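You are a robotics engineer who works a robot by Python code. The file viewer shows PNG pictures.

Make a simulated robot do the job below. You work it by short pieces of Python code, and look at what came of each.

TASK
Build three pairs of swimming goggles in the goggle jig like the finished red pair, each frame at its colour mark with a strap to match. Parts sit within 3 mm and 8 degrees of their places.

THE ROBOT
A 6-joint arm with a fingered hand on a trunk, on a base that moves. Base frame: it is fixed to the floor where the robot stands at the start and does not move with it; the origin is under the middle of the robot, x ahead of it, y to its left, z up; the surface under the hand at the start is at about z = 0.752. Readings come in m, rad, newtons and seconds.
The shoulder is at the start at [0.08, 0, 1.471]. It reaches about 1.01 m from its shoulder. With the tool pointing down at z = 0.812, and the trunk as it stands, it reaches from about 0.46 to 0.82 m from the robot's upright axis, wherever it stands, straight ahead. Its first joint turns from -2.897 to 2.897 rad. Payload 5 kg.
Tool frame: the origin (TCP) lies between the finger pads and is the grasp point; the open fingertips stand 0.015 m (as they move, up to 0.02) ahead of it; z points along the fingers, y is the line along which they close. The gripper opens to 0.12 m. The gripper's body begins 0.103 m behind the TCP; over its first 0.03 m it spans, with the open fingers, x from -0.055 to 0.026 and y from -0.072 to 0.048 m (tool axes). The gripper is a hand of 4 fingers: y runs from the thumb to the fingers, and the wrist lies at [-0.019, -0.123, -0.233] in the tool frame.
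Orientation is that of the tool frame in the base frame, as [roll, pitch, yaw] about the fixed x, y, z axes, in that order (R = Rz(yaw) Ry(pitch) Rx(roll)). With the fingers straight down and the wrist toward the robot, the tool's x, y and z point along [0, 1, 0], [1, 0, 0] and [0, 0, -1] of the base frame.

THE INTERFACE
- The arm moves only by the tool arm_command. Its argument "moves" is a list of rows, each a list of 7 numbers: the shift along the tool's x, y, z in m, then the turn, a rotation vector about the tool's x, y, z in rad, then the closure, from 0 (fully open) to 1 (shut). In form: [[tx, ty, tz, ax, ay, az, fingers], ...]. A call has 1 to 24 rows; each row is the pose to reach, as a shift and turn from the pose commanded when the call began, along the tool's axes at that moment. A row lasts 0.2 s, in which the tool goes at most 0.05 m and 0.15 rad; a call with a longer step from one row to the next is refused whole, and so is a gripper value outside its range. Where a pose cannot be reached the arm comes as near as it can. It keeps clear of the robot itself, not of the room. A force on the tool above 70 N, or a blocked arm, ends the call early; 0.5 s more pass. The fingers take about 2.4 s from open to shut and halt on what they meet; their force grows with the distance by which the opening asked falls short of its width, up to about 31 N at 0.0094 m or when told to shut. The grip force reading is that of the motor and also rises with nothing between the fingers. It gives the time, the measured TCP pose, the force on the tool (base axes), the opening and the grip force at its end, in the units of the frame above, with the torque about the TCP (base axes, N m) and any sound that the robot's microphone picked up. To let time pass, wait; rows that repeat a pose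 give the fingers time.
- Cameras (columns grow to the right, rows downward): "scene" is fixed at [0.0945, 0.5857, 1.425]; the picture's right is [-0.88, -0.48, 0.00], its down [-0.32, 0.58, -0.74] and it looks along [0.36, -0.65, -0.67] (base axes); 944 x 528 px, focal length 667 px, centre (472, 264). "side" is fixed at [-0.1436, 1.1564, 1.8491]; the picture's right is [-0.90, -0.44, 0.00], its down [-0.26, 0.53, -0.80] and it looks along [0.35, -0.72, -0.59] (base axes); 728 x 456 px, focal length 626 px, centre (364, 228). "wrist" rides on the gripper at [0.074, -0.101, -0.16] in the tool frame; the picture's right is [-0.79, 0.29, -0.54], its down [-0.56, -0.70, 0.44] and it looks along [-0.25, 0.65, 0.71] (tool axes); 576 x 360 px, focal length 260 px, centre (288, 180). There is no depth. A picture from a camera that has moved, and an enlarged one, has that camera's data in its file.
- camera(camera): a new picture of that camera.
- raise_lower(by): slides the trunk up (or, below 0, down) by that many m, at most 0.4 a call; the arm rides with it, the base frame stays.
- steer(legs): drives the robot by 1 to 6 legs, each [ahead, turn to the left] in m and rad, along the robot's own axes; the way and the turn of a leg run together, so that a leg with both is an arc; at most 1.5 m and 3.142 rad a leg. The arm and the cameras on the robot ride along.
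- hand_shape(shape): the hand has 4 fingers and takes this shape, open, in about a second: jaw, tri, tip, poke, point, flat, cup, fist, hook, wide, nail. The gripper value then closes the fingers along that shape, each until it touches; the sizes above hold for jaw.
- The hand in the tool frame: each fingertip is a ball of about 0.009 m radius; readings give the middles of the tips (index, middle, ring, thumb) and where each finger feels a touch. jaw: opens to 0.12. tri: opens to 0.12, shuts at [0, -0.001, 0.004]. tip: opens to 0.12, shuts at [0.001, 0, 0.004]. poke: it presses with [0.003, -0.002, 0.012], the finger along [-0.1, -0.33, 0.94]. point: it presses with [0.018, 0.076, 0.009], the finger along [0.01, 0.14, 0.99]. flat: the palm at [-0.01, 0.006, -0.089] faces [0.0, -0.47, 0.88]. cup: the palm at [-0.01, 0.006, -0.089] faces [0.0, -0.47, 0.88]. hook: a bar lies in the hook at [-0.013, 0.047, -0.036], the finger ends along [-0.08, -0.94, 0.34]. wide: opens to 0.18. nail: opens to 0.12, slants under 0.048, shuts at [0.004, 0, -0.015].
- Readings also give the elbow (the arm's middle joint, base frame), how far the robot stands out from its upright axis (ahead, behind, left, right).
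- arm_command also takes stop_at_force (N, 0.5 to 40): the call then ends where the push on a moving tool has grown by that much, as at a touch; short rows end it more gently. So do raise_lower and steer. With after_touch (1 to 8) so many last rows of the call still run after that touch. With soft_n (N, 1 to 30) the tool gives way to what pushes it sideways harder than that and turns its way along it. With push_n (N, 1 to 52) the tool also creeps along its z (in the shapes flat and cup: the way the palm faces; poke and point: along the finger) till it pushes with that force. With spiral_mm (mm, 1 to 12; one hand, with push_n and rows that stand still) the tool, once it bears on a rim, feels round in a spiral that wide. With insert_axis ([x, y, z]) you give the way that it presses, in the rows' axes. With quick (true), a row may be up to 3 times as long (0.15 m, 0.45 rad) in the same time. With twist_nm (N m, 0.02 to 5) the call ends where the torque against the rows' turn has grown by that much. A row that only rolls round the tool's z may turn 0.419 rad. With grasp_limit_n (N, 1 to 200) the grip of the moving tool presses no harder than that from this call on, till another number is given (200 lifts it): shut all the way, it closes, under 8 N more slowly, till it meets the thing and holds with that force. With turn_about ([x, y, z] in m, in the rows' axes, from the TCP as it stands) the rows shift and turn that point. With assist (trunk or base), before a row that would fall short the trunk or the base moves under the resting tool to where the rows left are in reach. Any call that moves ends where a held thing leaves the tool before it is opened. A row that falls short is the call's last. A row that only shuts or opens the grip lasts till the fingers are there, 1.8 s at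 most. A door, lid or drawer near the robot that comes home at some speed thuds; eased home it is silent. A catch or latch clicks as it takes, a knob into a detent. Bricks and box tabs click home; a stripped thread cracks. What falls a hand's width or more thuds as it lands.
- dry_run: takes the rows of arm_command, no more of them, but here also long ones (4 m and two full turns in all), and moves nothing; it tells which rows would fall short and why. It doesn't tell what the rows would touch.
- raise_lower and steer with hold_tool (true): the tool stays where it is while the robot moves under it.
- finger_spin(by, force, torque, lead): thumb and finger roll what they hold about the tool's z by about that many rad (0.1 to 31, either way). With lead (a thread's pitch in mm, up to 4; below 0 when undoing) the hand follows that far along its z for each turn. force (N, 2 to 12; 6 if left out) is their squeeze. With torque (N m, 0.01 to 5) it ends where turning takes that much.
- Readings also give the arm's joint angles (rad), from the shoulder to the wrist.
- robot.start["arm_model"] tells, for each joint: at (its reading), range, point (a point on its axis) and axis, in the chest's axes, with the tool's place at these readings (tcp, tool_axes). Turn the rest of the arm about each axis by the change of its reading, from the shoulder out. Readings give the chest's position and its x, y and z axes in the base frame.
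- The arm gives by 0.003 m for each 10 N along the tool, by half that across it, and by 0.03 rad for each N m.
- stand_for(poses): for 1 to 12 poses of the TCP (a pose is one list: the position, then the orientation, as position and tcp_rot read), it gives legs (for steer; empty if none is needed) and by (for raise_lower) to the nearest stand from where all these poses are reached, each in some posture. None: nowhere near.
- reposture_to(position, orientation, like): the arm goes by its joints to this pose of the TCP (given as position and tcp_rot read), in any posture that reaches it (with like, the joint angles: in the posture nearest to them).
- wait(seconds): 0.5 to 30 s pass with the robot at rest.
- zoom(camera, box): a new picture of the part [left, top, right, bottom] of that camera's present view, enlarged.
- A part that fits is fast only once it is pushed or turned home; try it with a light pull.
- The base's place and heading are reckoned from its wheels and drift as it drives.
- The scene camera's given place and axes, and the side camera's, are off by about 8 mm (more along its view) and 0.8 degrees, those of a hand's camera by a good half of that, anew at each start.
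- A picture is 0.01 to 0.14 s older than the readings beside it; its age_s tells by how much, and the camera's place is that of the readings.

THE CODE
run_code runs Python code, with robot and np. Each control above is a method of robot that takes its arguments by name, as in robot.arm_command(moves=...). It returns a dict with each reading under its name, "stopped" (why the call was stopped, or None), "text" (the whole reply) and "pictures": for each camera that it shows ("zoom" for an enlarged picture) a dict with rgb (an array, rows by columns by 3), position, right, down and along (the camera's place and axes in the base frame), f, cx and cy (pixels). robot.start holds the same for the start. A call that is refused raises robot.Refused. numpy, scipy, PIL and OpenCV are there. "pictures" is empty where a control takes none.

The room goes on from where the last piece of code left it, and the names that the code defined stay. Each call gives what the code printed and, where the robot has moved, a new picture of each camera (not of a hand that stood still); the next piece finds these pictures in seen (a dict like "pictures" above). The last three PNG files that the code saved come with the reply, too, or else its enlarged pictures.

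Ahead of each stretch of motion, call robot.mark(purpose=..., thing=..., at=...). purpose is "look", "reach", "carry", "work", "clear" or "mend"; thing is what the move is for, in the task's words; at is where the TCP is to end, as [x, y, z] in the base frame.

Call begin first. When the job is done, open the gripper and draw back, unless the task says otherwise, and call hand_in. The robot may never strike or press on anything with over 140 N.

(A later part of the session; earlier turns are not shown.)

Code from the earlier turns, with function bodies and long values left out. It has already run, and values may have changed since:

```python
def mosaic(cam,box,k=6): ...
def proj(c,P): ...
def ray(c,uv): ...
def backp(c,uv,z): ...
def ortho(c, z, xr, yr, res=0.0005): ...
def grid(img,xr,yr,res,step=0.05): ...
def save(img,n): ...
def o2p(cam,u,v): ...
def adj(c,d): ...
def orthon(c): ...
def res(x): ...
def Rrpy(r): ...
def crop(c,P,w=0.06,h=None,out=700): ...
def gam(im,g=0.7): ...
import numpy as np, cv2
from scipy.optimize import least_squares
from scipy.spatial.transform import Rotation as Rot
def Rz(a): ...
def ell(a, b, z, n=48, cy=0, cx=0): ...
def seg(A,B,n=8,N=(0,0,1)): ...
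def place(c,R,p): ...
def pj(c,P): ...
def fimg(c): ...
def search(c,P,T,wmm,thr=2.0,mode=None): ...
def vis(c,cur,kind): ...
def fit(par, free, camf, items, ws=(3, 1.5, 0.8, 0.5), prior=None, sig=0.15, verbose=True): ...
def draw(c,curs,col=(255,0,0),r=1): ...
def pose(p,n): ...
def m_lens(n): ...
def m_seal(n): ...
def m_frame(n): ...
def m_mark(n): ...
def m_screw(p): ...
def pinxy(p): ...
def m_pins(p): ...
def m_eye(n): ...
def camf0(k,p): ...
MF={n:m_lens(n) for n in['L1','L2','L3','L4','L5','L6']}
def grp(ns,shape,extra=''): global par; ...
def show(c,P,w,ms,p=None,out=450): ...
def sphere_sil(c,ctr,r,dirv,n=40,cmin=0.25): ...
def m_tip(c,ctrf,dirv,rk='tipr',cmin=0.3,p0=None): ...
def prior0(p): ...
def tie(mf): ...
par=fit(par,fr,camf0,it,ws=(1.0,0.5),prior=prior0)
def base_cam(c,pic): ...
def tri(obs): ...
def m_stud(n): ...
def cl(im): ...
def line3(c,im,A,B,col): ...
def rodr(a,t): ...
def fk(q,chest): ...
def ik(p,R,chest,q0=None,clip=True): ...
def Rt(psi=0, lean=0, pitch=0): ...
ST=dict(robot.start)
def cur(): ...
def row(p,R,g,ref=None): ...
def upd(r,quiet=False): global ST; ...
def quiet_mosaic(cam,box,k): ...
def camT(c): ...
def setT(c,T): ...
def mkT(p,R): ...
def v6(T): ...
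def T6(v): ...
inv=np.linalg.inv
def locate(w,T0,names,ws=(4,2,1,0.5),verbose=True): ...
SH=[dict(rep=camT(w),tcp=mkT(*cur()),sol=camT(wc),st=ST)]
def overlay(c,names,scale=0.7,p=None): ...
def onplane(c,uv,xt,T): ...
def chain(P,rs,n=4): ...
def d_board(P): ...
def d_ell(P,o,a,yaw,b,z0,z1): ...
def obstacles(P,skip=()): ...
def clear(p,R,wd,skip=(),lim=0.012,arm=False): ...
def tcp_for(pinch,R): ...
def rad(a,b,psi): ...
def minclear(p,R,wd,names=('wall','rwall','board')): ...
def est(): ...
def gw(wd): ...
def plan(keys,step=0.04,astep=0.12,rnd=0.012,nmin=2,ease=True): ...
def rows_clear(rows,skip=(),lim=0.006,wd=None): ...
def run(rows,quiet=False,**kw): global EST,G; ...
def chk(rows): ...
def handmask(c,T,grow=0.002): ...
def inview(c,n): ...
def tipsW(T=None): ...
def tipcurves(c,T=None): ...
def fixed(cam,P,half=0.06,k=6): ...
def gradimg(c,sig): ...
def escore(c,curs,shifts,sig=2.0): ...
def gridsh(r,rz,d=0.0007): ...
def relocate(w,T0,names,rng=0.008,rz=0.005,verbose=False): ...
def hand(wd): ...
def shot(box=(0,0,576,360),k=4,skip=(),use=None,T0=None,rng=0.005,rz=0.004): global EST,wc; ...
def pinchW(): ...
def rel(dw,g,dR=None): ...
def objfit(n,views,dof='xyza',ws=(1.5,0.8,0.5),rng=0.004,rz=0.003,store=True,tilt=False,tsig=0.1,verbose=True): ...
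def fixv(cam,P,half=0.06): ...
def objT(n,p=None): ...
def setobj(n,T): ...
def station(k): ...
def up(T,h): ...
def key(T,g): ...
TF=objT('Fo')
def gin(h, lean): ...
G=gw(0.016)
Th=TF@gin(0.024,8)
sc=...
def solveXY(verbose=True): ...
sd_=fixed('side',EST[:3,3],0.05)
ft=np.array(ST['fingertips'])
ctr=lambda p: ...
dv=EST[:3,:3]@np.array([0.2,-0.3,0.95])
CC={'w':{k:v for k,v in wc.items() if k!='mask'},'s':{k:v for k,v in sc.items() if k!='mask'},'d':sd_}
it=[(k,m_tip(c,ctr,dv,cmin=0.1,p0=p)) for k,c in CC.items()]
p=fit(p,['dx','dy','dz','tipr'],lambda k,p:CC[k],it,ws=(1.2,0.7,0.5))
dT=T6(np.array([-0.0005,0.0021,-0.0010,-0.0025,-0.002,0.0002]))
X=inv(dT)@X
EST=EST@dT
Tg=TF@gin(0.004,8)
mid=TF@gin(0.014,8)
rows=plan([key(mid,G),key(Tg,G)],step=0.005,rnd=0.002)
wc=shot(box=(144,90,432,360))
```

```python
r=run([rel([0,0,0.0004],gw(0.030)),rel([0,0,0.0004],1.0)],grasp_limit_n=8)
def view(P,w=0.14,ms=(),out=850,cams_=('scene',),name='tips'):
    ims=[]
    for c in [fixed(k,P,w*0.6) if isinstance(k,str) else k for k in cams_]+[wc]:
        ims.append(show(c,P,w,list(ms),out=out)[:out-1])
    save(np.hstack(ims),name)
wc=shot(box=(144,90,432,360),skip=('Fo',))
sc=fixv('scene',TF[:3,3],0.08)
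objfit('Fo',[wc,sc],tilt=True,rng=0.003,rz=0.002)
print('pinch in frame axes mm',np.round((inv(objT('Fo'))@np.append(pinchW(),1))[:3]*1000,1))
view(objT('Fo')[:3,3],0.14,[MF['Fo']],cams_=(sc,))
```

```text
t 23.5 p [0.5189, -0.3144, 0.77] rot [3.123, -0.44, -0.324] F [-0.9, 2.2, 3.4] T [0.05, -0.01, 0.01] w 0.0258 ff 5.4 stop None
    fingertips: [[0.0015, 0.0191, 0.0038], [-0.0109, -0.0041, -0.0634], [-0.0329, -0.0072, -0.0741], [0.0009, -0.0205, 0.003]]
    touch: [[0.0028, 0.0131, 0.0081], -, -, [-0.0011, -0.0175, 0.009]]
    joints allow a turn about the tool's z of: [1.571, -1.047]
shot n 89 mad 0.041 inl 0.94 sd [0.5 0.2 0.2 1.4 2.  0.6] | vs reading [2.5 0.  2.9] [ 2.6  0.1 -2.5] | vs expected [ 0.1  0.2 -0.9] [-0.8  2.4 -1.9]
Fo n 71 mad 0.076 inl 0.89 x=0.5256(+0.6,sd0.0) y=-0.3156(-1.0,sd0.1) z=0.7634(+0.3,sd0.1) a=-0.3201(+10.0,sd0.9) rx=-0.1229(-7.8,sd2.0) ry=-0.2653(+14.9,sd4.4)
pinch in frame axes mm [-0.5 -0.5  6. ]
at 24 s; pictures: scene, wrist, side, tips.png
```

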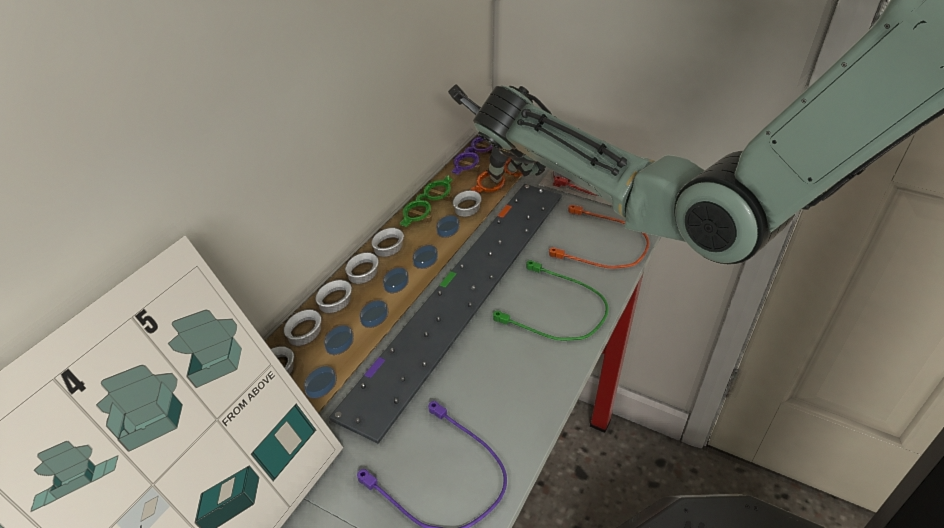

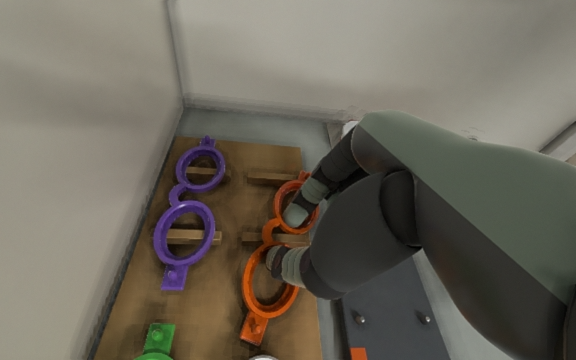

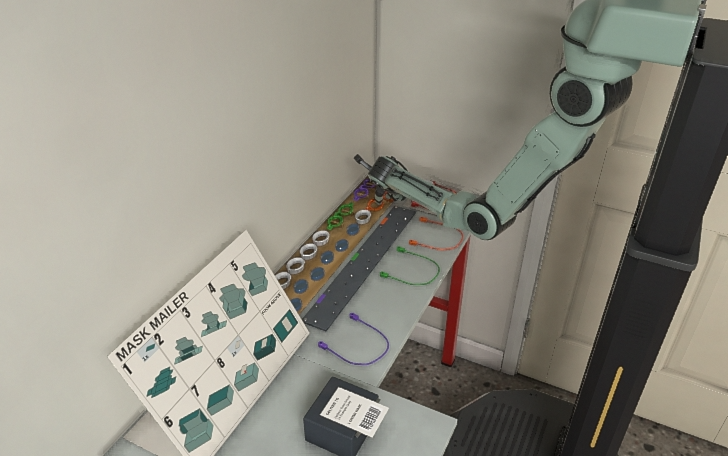

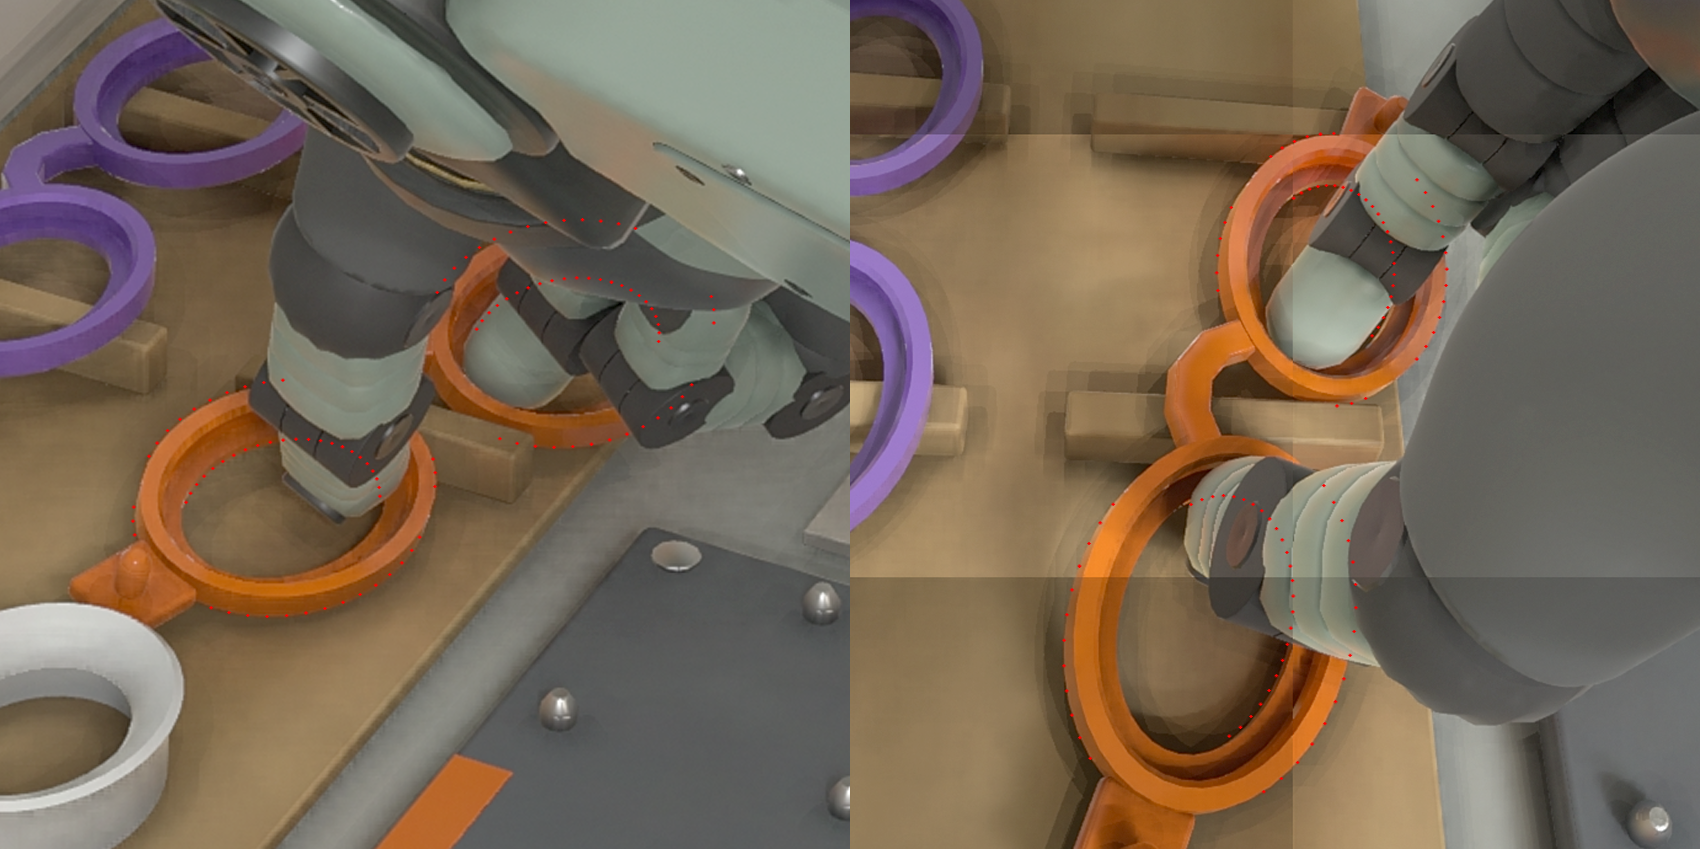

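```python
H=inv(EST)@objT('Fo')
robot.mark(purpose='carry',thing='orange frame',at=list((up(station('o'),0.004)@inv(H))[:3,3]))
r=run([rel([0,0,z],1.0) for z in(0.002,0.005,0.008,0.010)])
wc=shot(box=(144,90,432,360),skip=('Fo',)); setobj('Fo',EST@H)
sc=fixv('scene',TF[:3,3],0.08)
objfit('Fo',[wc,sc],tilt=True,rng=0.003,rz=0.004)
print('pinch in frame axes mm',np.round((inv(objT('Fo'))@np.append(pinchW(),1))[:3]*1000,1))
view(objT('Fo')[:3,3],0.14,[MF['Fo']],cams_=(sc,))
```

```text
t 25.0 p [0.5195, -0.3154, 0.7772] rot [3.123, -0.439, -0.324] F [0.4, -0.8, -0.3] T [0.02, 0.04, 0.03] w 0.0105 ff 0.1 stop stopped in row 4: the held thing left the tool; the commanded pose is now the measured one
    fingertips: [[0.002, 0.0142, 0.0047], [-0.0113, -0.0049, -0.0552], [-0.0333, -0.0075, -0.0665], [-0.0002, -0.0163, 0.0045]]
    joints allow a turn about the tool's z of: [1.571, -1.222]
    stopped in row 4: the held thing left the tool; the commanded pose is now the measured one
shot n 81 mad 0.034 inl 0.98 sd [0.5 0.3 0.2 1.5 2.1 0.6] | vs reading [2.4 0.7 3.6] [ 1.6  1.2 -2.7] | vs expected [-0.1  0.7  0.7] [-0.7  2.  -0.1]
Fo n 44 mad 0.075 inl 0.82 x=0.5266(+0.5,sd0.1) y=-0.3149(+1.0,sd0.1) z=0.7711(-0.3,sd0.1) a=-0.3181(+1.9,sd1.6) rx=-0.1171(+6.5,sd2.6) ry=-0.2321(+31.2,sd5.0)
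pinch in frame axes mm [-0.8 -1.6  6.2]
at 25 s; pictures: scene, wrist, side, tips.png
```

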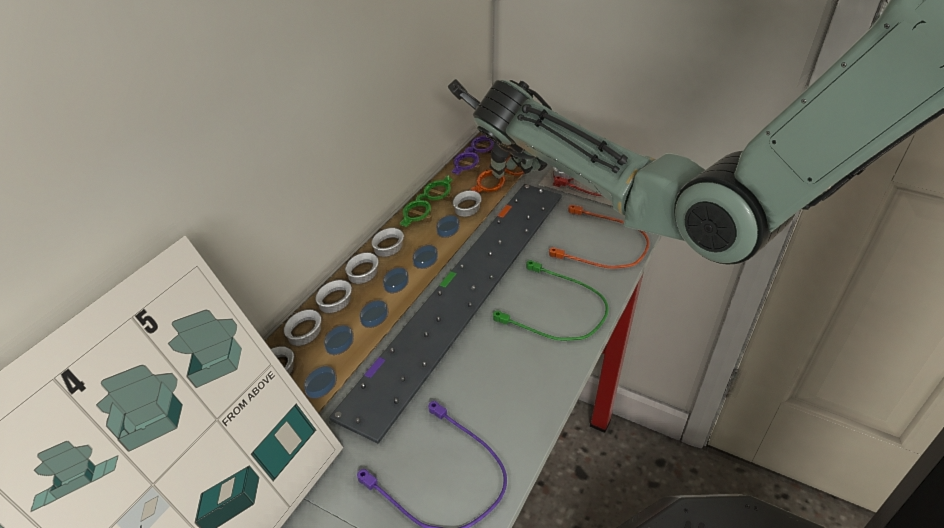

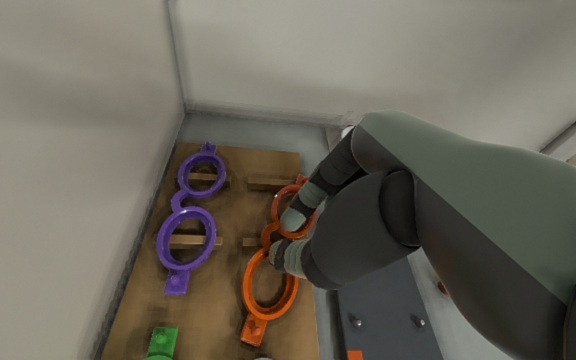

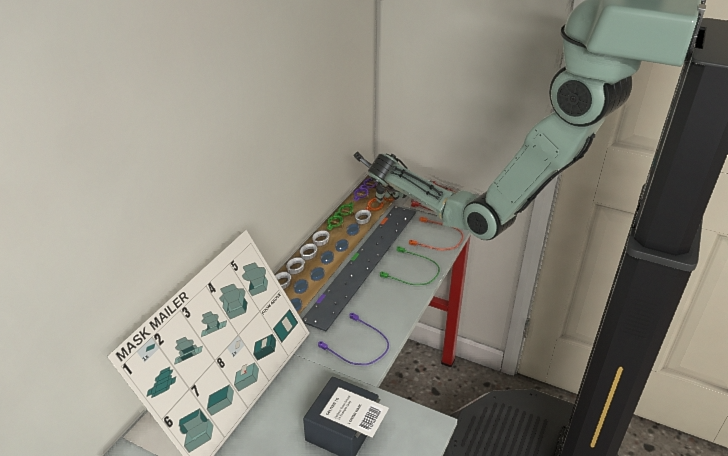

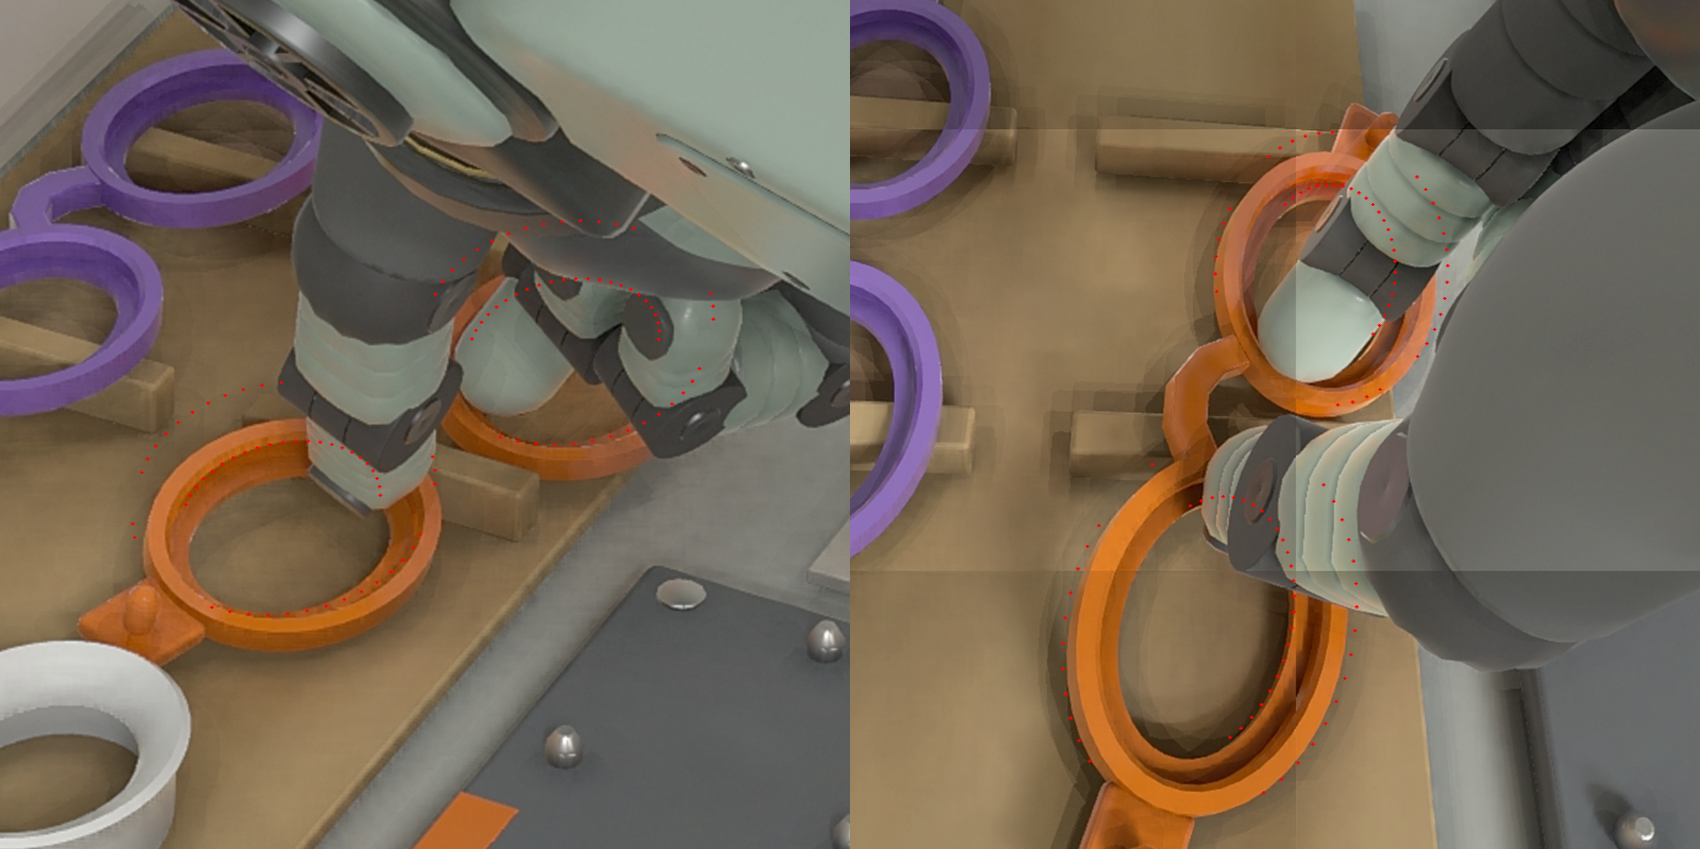

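```python
setobj('Fo',TF); objfit('Fo',[wc,sc],tilt=True,rng=0.003,rz=0.002); TF=objT('Fo')
dT=T6(np.array([0,0,0.0012,0,0,0])); X=inv(dT)@X; EST=EST@dT
PZ=np.array([0.0005,0,0.004])
G=gw(0.013)
T1=TF@gin(0.0135,8); T2=TF@gin(0.0065,2)
ctr_=(TF@[0,0,0.003,1])[:3]
R3=Rt(-90,2); T3=mkT(np.array([ctr_[0]-0.0005,-0.3155,0.7672])-R3@PZ,R3)
print(np.round(T3[:3,3],4),clear(T3[:3,3],R3,0.03,skip=('Fo',),lim=0.03))
rows=np.vstack([plan([key(T1,gw(0.032)),key(T2,gw(0.032)),key(T3,gw(0.032))],step=0.005,astep=0.09,rnd=0.001)]); print(len(rows)); rows_clear(rows,skip=('Fo',),lim=0.012)
print(np.round(rows,3))
```

```text
Fo n 71 mad 0.074 inl 0.99 x=0.5264(+1.4,sd0.0) y=-0.3166(-2.1,sd0.1) z=0.7632(+0.1,sd0.1) a=-0.3129(+17.3,sd1.0) rx=-0.1207(-5.6,sd2.3) ry=-0.2614(+18.8,sd4.0)
[ 0.5244 -0.3155  0.7712] surf/thb:1.1 wall/cam:18.6
10
  row 1 / 10 surf/thb:9.8
  row 2 / 10 surf/thb:9.3
  row 3 / 10 surf/thb:6.3
  row 4 / 10 surf/thb:2.5
  row 5 / 10 surf/thb:1.9
  row 6 / 10 surf/thb:1.6
  row 7 / 10 surf/thb:1.3
  row 8 / 10 surf/thb:1.2
  row 9 / 10 surf/thb:1.1
  row 10 / 10 surf/thb:1.1
[[-0.    -0.    -0.    -0.003 -0.003 -0.006  0.85 ]
 [-0.001 -0.    -0.    -0.008 -0.009 -0.018  0.766]
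 [-0.002 -0.     0.002 -0.01  -0.056 -0.023  0.733]
 [-0.002 -0.     0.006 -0.007 -0.124 -0.033  0.733]
 [-0.002 -0.     0.007  0.013 -0.18  -0.091  0.733]
 [-0.002 -0.     0.007  0.034 -0.235 -0.15   0.733]
 [-0.002 -0.     0.008  0.055 -0.291 -0.21   0.733]
 [-0.002 -0.     0.008  0.075 -0.346 -0.27   0.733]
 [-0.002 -0.     0.009  0.089 -0.382 -0.309  0.733]
 [-0.002 -0.     0.009  0.094 -0.396 -0.324  0.733]]
at 25 s; pictures: none, as the robot has not moved
```

```python
robot.mark(purpose='mend',thing='orange frame',at=list(T3[:3,3]))
r=run(rows,stop_at_force=5)
wc=shot(box=(144,90,432,360),skip=('Fo',))
sc=fixv('scene',TF[:3,3],0.08)
def multifit(n,views,starts,**kw):
    keep=objT(n); best=[]
    for T in starts:
        setobj(n,T); p=objfit(n,views,tilt=True,ws=(1.2,0.8,0.5),store=False,verbose=False,**kw); best.append((p['_n']*p['_in'],p))
    best.sort(key=lambda t:-t[0]); print([round(b[0]) for b in best]); setobj(n,objT(n,best[0][1])); return objfit(n,views,tilt=True,rng=0,ws=(0.8,0.5))
multifit('Fo',[wc,sc],[mkT(TF[:3,3],Rz(a)@TF[:3,:3]) for a in(0.1,0.15,0.2,0.25,0.3)],rng=0.003,rz=0.002)
print('pinch in frame axes mm',np.round((inv(objT('Fo'))@np.append(pinchW(),1))[:3]*1000,1),pinchW())
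view(objT('Fo')[:3,3],0.14,[MF['Fo']],cams_=(sc,))
```

```text
t 27.4 p [0.5217, -0.3162, 0.7687] rot [3.14, -0.041, 0.002] F [-1.5, 0.3, 0.4] T [-0.02, 0.02, -0.02] w 0.0330 ff 0.1 stop None
    fingertips: [[0.0013, 0.0238, 0.0049], [-0.0113, -0.0049, -0.0552], [-0.0333, -0.0075, -0.0665], [-0.0005, -0.0252, 0.0029]]
    touch: [[0.0049, 0.0267, 0.0155], -, -, -]
    joints allow a turn about the tool's z of: [0.698, -2.443]
shot n 109 mad 0.075 inl 0.93 sd [0.2 0.2 0.2 1.4 0.7 0.4] | vs reading [2.6 1.4 3.4] [ 3.2  2.1 -5.3] | vs expected [-0.2  0.7  0.9] [ 1.6 -4.  -3.4]
[84, 60, 55, 54, 39]
Fo n 93 mad 0.078 inl 0.94 x=0.5260(+0.0,sd0.0) y=-0.3162(+0.0,sd0.0) z=0.7639(-0.0,sd0.1) a=-0.1305(-0.4,sd0.8) rx=-0.0918(-0.3,sd1.3) ry=-0.2511(+1.5,sd3.4)
pinch in frame axes mm [-0.1  1.   4.4] [ 0.52493895 -0.3147929   0.76811964]
at 27 s; pictures: scene, wrist, side, tips.png
```

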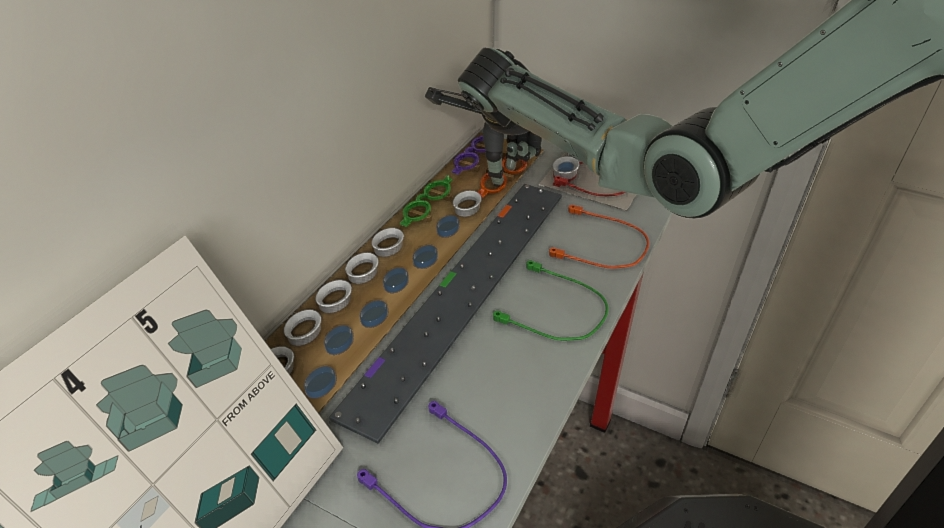

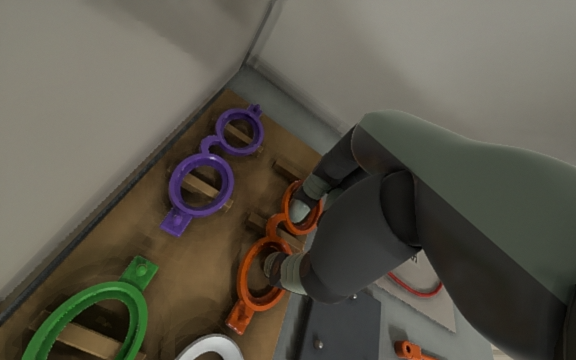

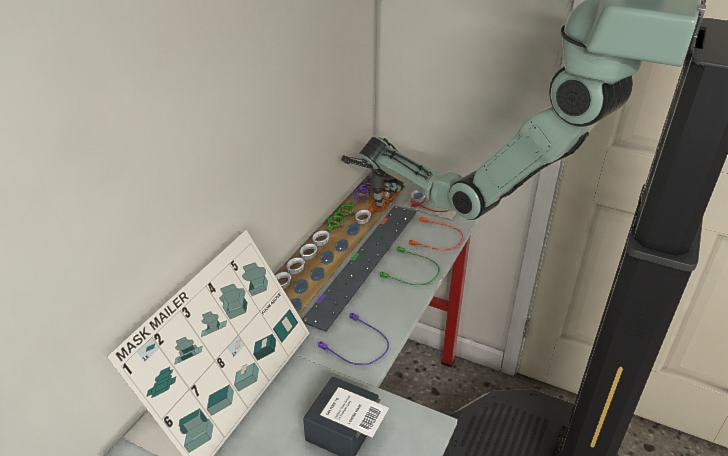

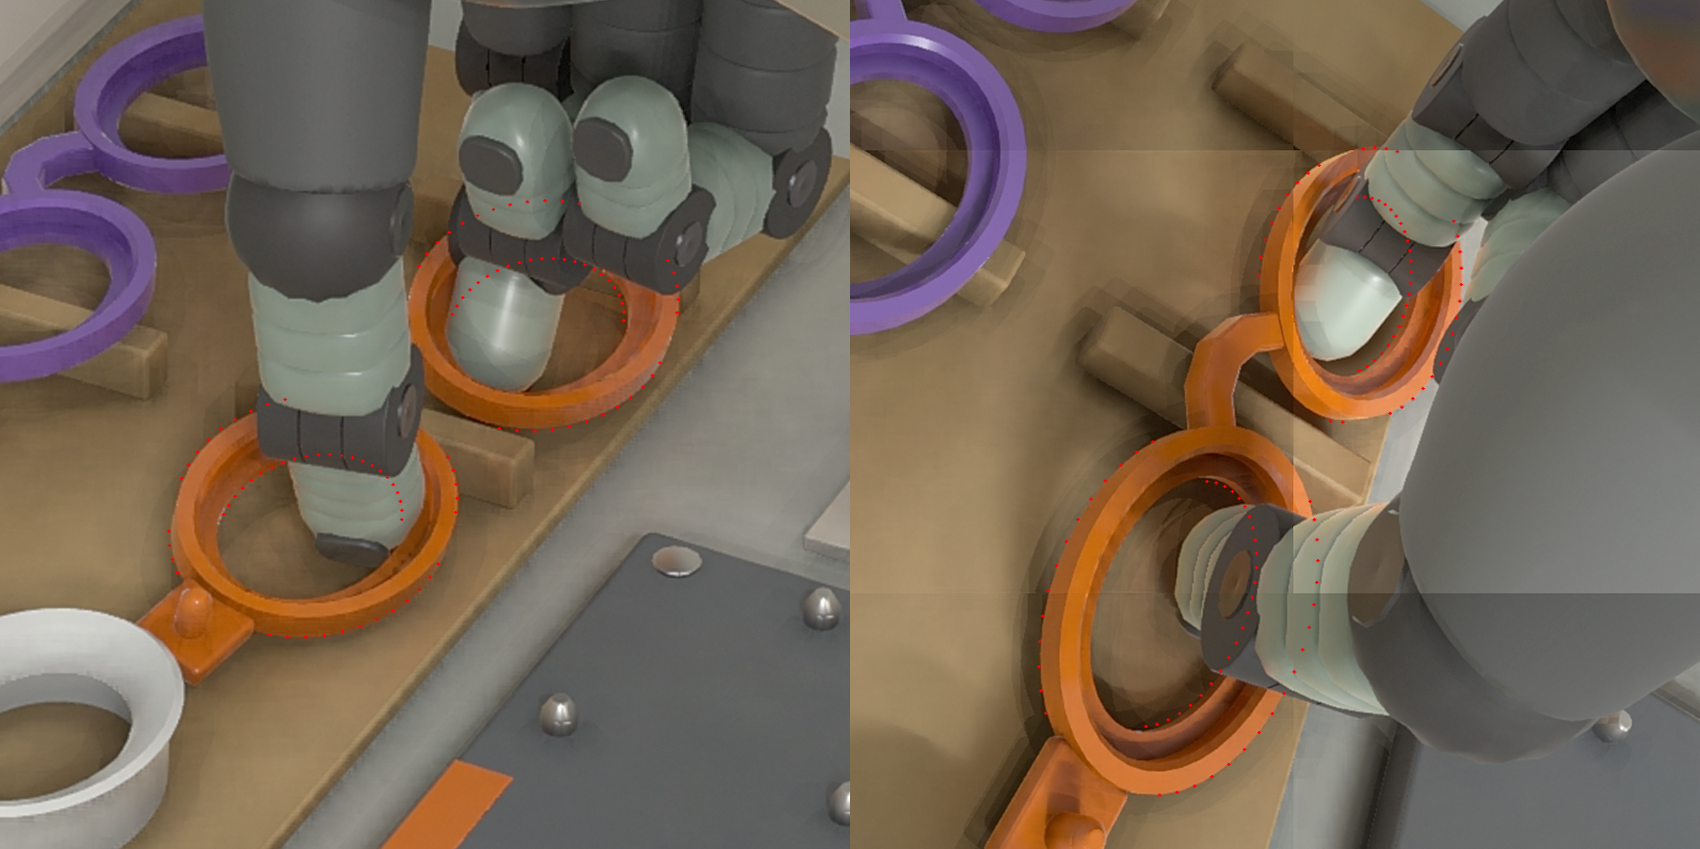

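```python
p0_,R0_=est()
dR=Rot.from_rotvec([-0.03,0,-0.04]).as_matrix()   # thumb (at +y) goes down; turn a little toward the frame's axis
pc=pinchW()+[0.0003,-0.0008,-0.0014]; Rn=dR@R0_
r=run([row(pc-Rn@PZ,Rn,gw(0.029),est()),row(pc-Rn@PZ,Rn,1.0,est())],grasp_limit_n=6)
wc=shot(box=(144,90,432,360),skip=('Fo',))
sc=fixv('scene',TF[:3,3],0.08); T_=objT('Fo')
multifit('Fo',[wc,sc],[mkT(T_[:3,3],Rz(a)@T_[:3,:3]) for a in(0,0.04,0.08)],rng=0.003,rz=0.002)
print('pinch in frame axes mm',np.round((inv(objT('Fo'))@np.append(pinchW(),1))[:3]*1000,1),pinchW())
view(objT('Fo')[:3,3],0.14,[MF['Fo']],cams_=(sc,))
```

```text
t 28.5 p [0.522, -0.3145, 0.7689] rot [3.115, -0.044, -0.034] F [0.7, 2.5, 4.9] T [0.09, -0.02, 0.02] w 0.0277 ff 6.1 stop None
    fingertips: [[0.0009, 0.0192, 0.0041], [-0.0117, -0.0045, -0.0626], [-0.0335, -0.0068, -0.0726], [-0.0002, -0.0215, 0.0028]]
    touch: [[0.0011, 0.0127, 0.0057], -, -, [0.0005, -0.0198, 0.0104]]
    joints allow a turn about the tool's z of: [0.698, -2.443]
shot n 109 mad 0.089 inl 0.97 sd [0.2 0.2 0.3 1.4 0.8 0.4] | vs reading [3.1 0.  3.3] [ 3.5  3.3 -4.9] | vs expected [0.5 1.  1.5] [ 5.2 -1.3  3.4]
[68, 44, 43]
Fo n 73 mad 0.070 inl 0.93 x=0.5266(+0.0,sd0.0) y=-0.3146(+0.0,sd0.1) z=0.7639(+0.0,sd0.1) a=-0.0283(+0.2,sd0.8) rx=-0.0798(-0.6,sd1.4) ry=-0.2449(-1.5,sd3.5)
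pinch in frame axes mm [ 0.2 -0.3  4.4] [ 0.52571157 -0.31457953  0.76823869]
at 28 s; pictures: scene, wrist, side, tips.png
```

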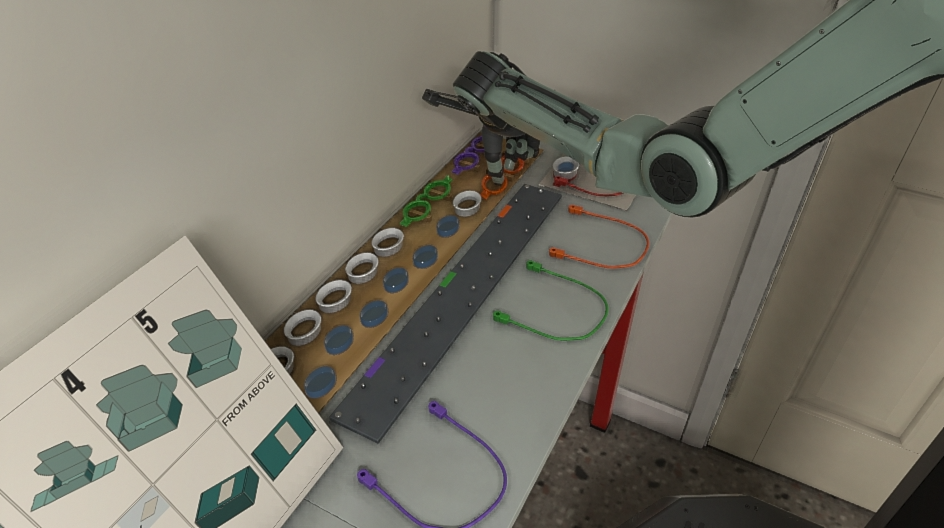

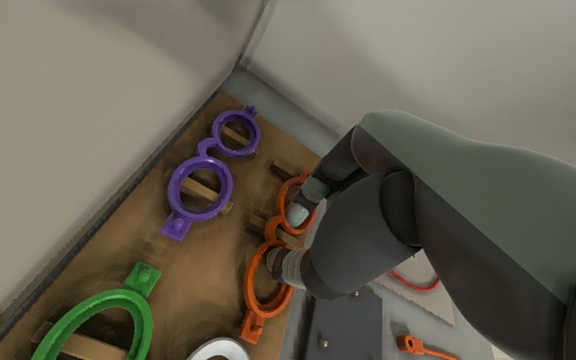

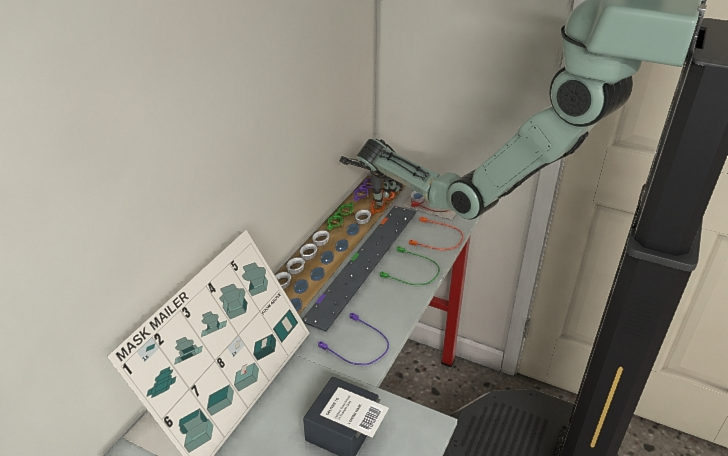

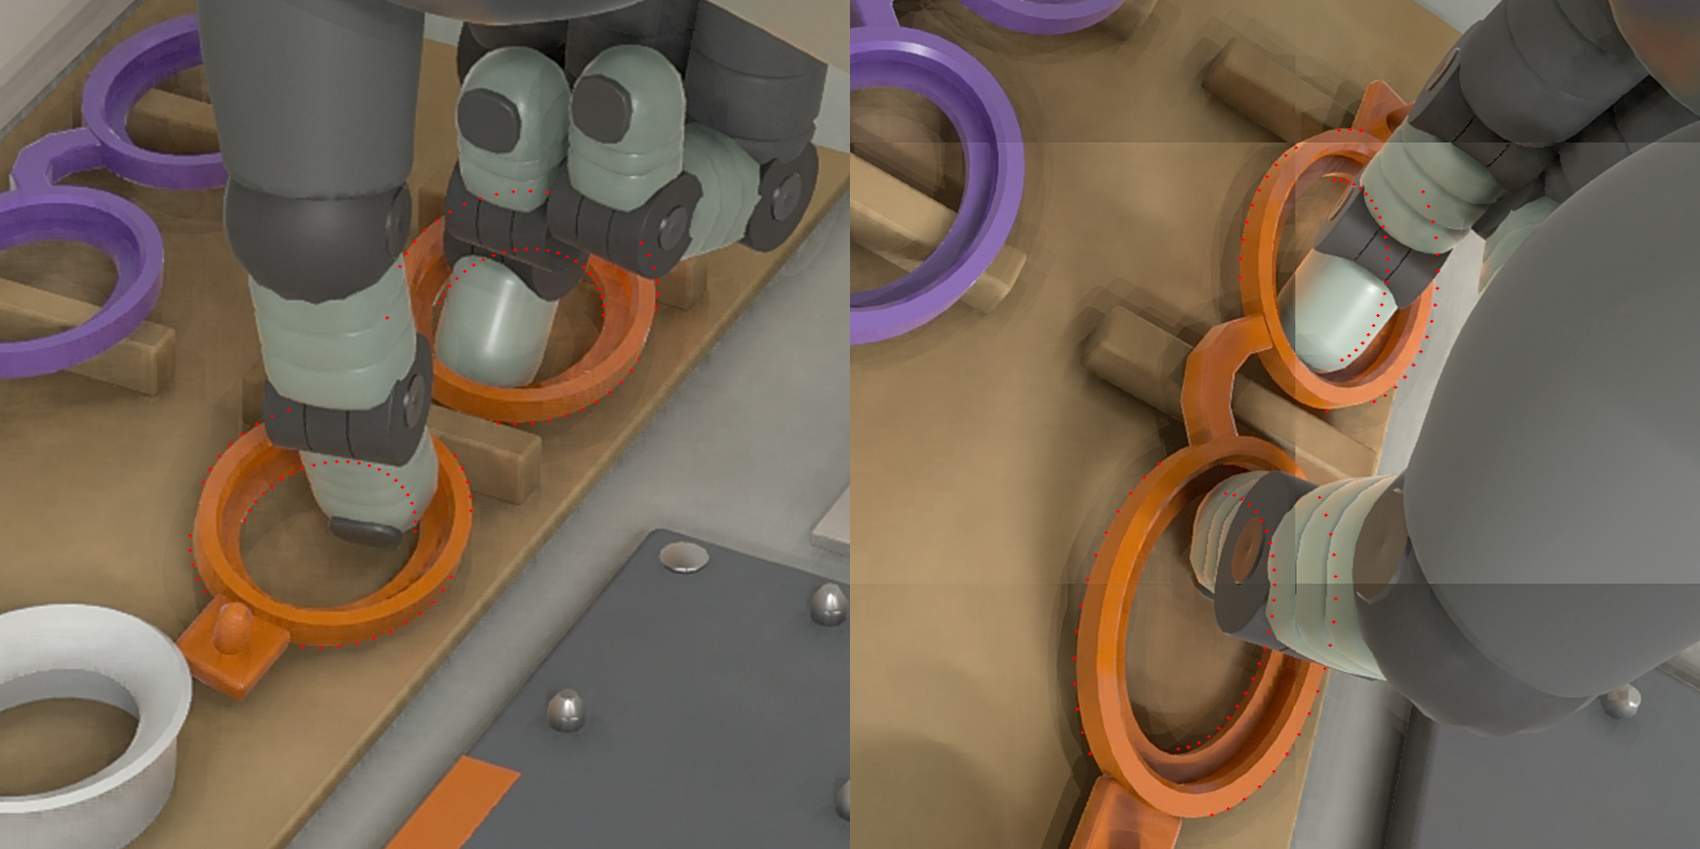

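```python
_plan=plan
def plan(*a,**k):
    rows=_plan(*a,**k); rows[:,6]=np.round(rows[:,6],4); return rows
H=inv(EST)@objT('Fo'); TF=objT('Fo')
robot.mark(purpose='carry',thing='orange frame',at=list((up(station('o'),0.006)@inv(H))[:3,3]))
r=run([rel([0,0,z],1.0) for z in(0.002,0.005,0.008,0.010)])
wc=shot(box=(144,90,432,360),skip=('Fo',))
sc=fixv('scene',TF[:3,3],0.08)
multifit('Fo',[wc,sc],[TF,EST@H,EST@H@T6(np.array([0,0,0,0,0.15,0])),EST@H@T6(np.array([0,0,0,0,0.3,0]))],rng=0.003,rz=0.003)
print('pinch in frame axes mm',np.round((inv(objT('Fo'))@np.append(pinchW(),1))[:3]*1000,1))
view(objT('Fo')[:3,3],0.14,[MF['Fo']],cams_=(sc,))
```

```text
t 30.0 p [0.5237, -0.3161, 0.7777] rot [3.113, -0.041, -0.034] F [-0.7, 0.3, 0.5] T [0.01, 0.03, 0.01] w 0.0153 ff 0.0 stop stopped in row 4: the held thing left the tool; the commanded pose is now the measured one
    fingertips: [[0.0019, 0.0168, 0.0054], [-0.012, -0.0051, -0.0557], [-0.033, -0.0075, -0.0658], [-0.0006, -0.0156, 0.0033]]
    touch: [-, -, -, [0.0019, -0.0087, 0.0092]]
    joints allow a turn about the tool's z of: [0.698, -2.618]
    stopped in row 4: the held thing left the tool; the commanded pose is now the measured one
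shot n 104 mad 0.073 inl 0.97 sd [0.2 0.2 0.2 1.2 0.7 0.3] | vs reading [0.8 0.5 1.7] [ 4.   1.  -4.5] | vs expected [-2.2  0.4 -1.6] [-1.3  0.9  0.3]
[51, 49, 47, 33]
Fo n 52 mad 0.086 inl 0.87 x=0.5232(-0.0,sd0.0) y=-0.3131(-0.0,sd0.1) z=0.7689(+0.0,sd0.1) a=-0.0376(+0.7,sd1.3) rx=-0.0672(+0.8,sd1.7) ry=-0.1131(-1.5,sd4.1)
pinch in frame axes mm [ 2.8 -3.   6.1]
at 30 s; pictures: scene, wrist, side, tips.png
```

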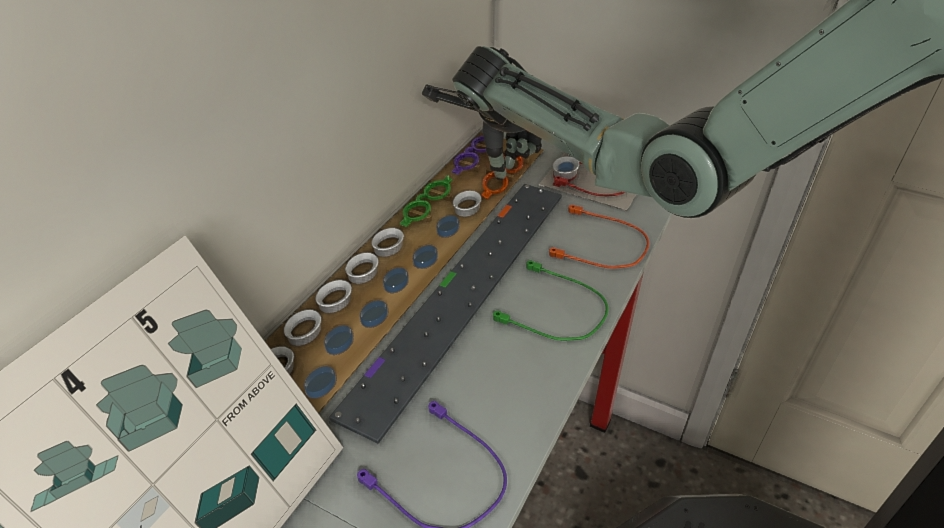

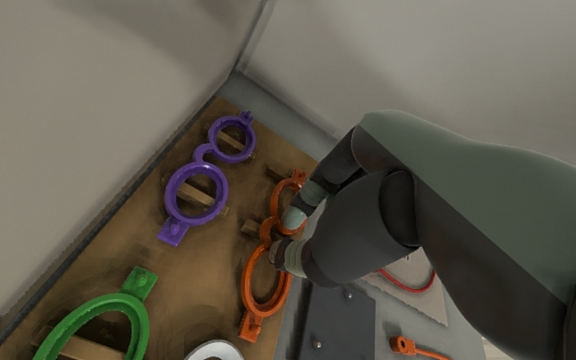

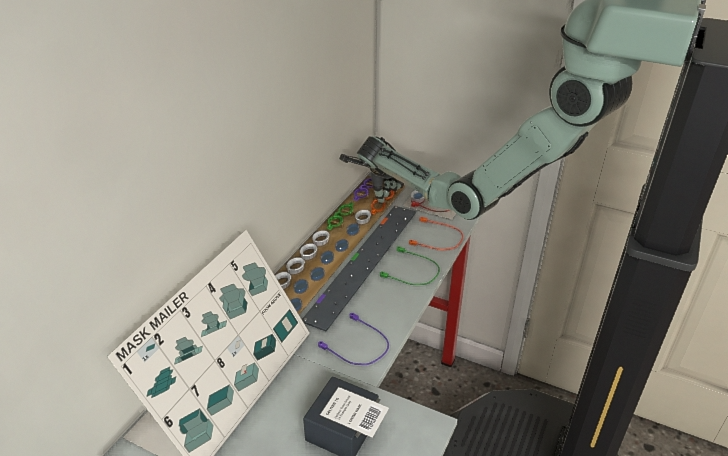

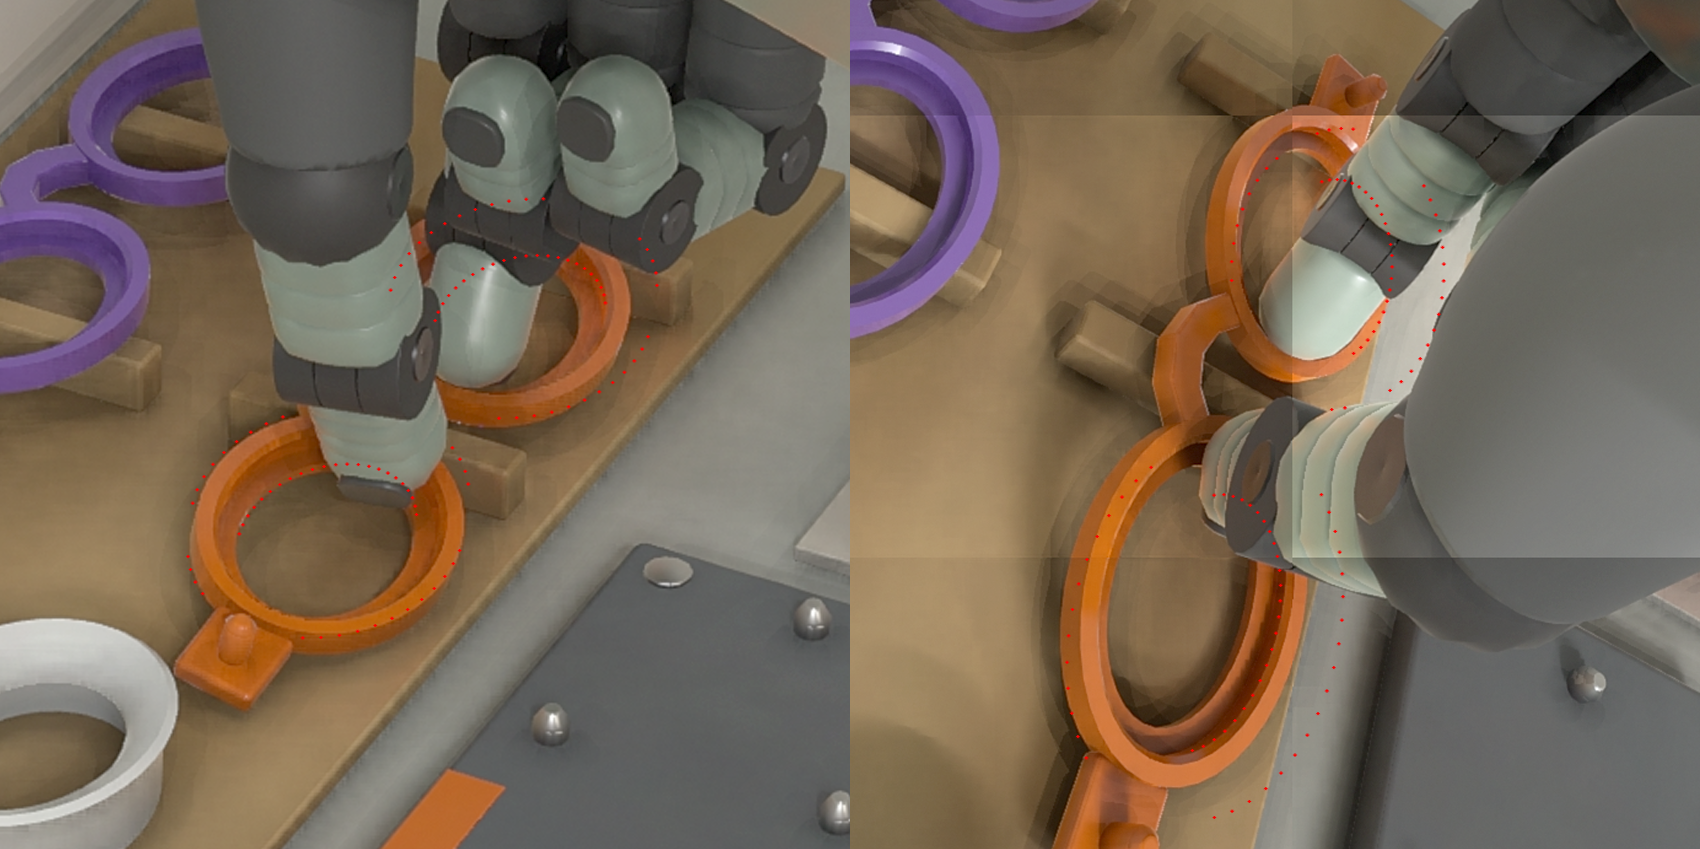

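```python
def m_frame2(n):
    base=m_frame(n)
    def f(p):
        R,o=pose(p,n); L=base(p)
        for s in(-1,1):
            for sx in(-1,1):
                L+=[(place(seg((sx*0.007,s*0.0605,0.0027),(sx*0.007,s*0.075,0.0027),6,(sx,0,0)),R,o),'far','chroma'),(place(seg((sx*0.007,s*0.0605,0.0003),(sx*0.007,s*0.075,0.0003),6,(sx,0,0)),R,o),'near','chroma')]
            L+=[(place(seg((-0.007,s*0.075,0.0003),(0.007,s*0.075,0.0003),6,(0,s,0)),R,o),'near','chroma')]
        return L
    return f
for n in('Fo','Fg','Fp'): MF[n]=m_frame2(n)
def posescore(views,curs,Ts,sig):
    # curs in the object's own axes; Ts: list of 4x4
    Ts=np.array(Ts); tot=np.zeros(len(Ts))
    P=np.vstack([c[0][0] for c in curs]); T=np.vstack([c[0][1] for c in curs]); N=np.vstack([c[0][2] for c in curs])
    kind=np.concatenate([[{'all':0,'near':1,'near2':1,'far':-1}[c[1]]]*len(c[0][0]) for c in curs])
    Pw=np.einsum('kij,nj->kni',Ts[:,:3,:3],P)+Ts[:,None,:3,3]; Tw=np.einsum('kij,nj->kni',Ts[:,:3,:3],T); Nw=np.einsum('kij,nj->kni',Ts[:,:3,:3],N)
    for c in views:
        f=((c['position']-Pw)*Nw).sum(-1); w=((kind==0)|(f*kind>0)).astype(np.float32)
        uv=pj(c,Pw); t=pj(c,Pw+Tw*1e-4)-uv; t/=np.linalg.norm(t,axis=-1,keepdims=True)+1e-12; nx,ny=t[...,1],-t[...,0]
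        q=(uv-0.5).astype(np.float32); s_=c['f']/((Ts[0,:3,3]-c['position'])@c['along'])/1000
        v=cv2.remap(gradimg(c,round(max(1.0,sig*s_),1)),q[...,0],q[...,1],cv2.INTER_LINEAR)
        if 'mask' in c: w*=cv2.remap(c['mask'].astype(np.uint8),q[...,0],q[...,1],cv2.INTER_NEAREST)
        tot+=(w*(v[...,0]*(nx*nx-0.3)+2*v[...,1]*nx*ny+v[...,2]*(ny*ny-0.3))).sum(1)
    return tot
rng_=np.random.default_rng(0)
def localcurs(n):
    q=dict(par); q.update({n+k:0. for k in('x','y','z','a','rx','ry')}); return MF[n](q)
def findobj(n,views,T0=None,sp=(0.003,0.003,0.003),sr=(0.08,0.08,0.08),N=3000,verbose=True,tilt=True,dof='xyza'):
    T0=objT(n) if T0 is None else T0; curs=localcurs(n); sd=np.array(list(sp)+list(sr))
    for c in views: fimg(c)
    def mk(V):
        Ts=np.tile(np.eye(4),(len(V),1,1)); Ts[:,:3,:3]=Rot.from_rotvec(V[:,3:]).as_matrix()@T0[:3,:3]; Ts[:,:3,3]=T0[:3,3]+V[:,:3]; return Ts
    V=rng_.normal(size=(N*3,6))*sd; V[0]=0
    for it,(sig,k) in enumerate(((0.9,0.35),(0.7,0.25),(0.5,0.15),(0.4,0.08),(0.3,0.05),(0.25,0.025),(0.25,0))):
        s_=posescore(views,curs,mk(V),sig); o=np.argsort(-s_)[:max(5,120>>it)]; E=V[o]
        if k: V=np.vstack([E,E[rng_.integers(0,len(E),N)]+rng_.normal(size=(N,6))*sd*k])
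    keep={k:par[k] for k in par if k.startswith(n)}
    setobj(n,mk(E[:1])[0]); p=objfit(n,views,tilt=tilt,dof=dof,rng=0,ws=(0.7,0.45),verbose=False)
    if verbose:
        T=objT(n); print(n,'n',p['_n'],'mad %.3f inl %.2f'%(p['_mad'],p['_in']),'pos',np.round(T[:3,3],4),'yaw %.3f tilt %.3f %.3f'%(par[n+'a'],par[n+'rx'],par[n+'ry']),'| moved',np.round((T[:3,3]-T0[:3,3])*1000,1),'sd',np.round(np.array(list(p['_sd'].values()))*1000,1))
    return p
findobj('Fo',[wc,sc],TF,sr=(0.04,0.08,0.05))
view(objT('Fo')[:3,3],0.16,[MF['Fo']],cams_=(sc,))
print(np.round(objT('Fo')@np.array([[0,0.075,0,1],[0,0.033,0,1],[0,-0.033,0,1],[0,-0.075,0,1],[0.021,0.033,0,1],[-0.021,0.033,0,1],[0.021,-0.033,0,1],[-0.021,-0.033,0,1]]).T,4).T)
```

```text
Fo n 96 mad 0.087 inl 0.97 pos [ 0.5279 -0.3171  0.7638] yaw 0.028 tilt -0.061 -0.270 | moved [ 1.3 -2.5 -0.1] sd [0.  0.  0.1 0.7 1.  3.7]
[[ 0.5265 -0.2422  0.7587  1.    ]
 [ 0.5273 -0.2841  0.7615  1.    ]
 [ 0.5285 -0.35    0.766   1.    ]
 [ 0.5293 -0.3919  0.7689  1.    ]
 [ 0.5475 -0.2834  0.7671  1.    ]
 [ 0.507  -0.2849  0.756   1.    ]
 [ 0.5488 -0.3492  0.7716  1.    ]
 [ 0.5083 -0.3507  0.7605  1.    ]]
at 30 s; pictures: tips.png
```

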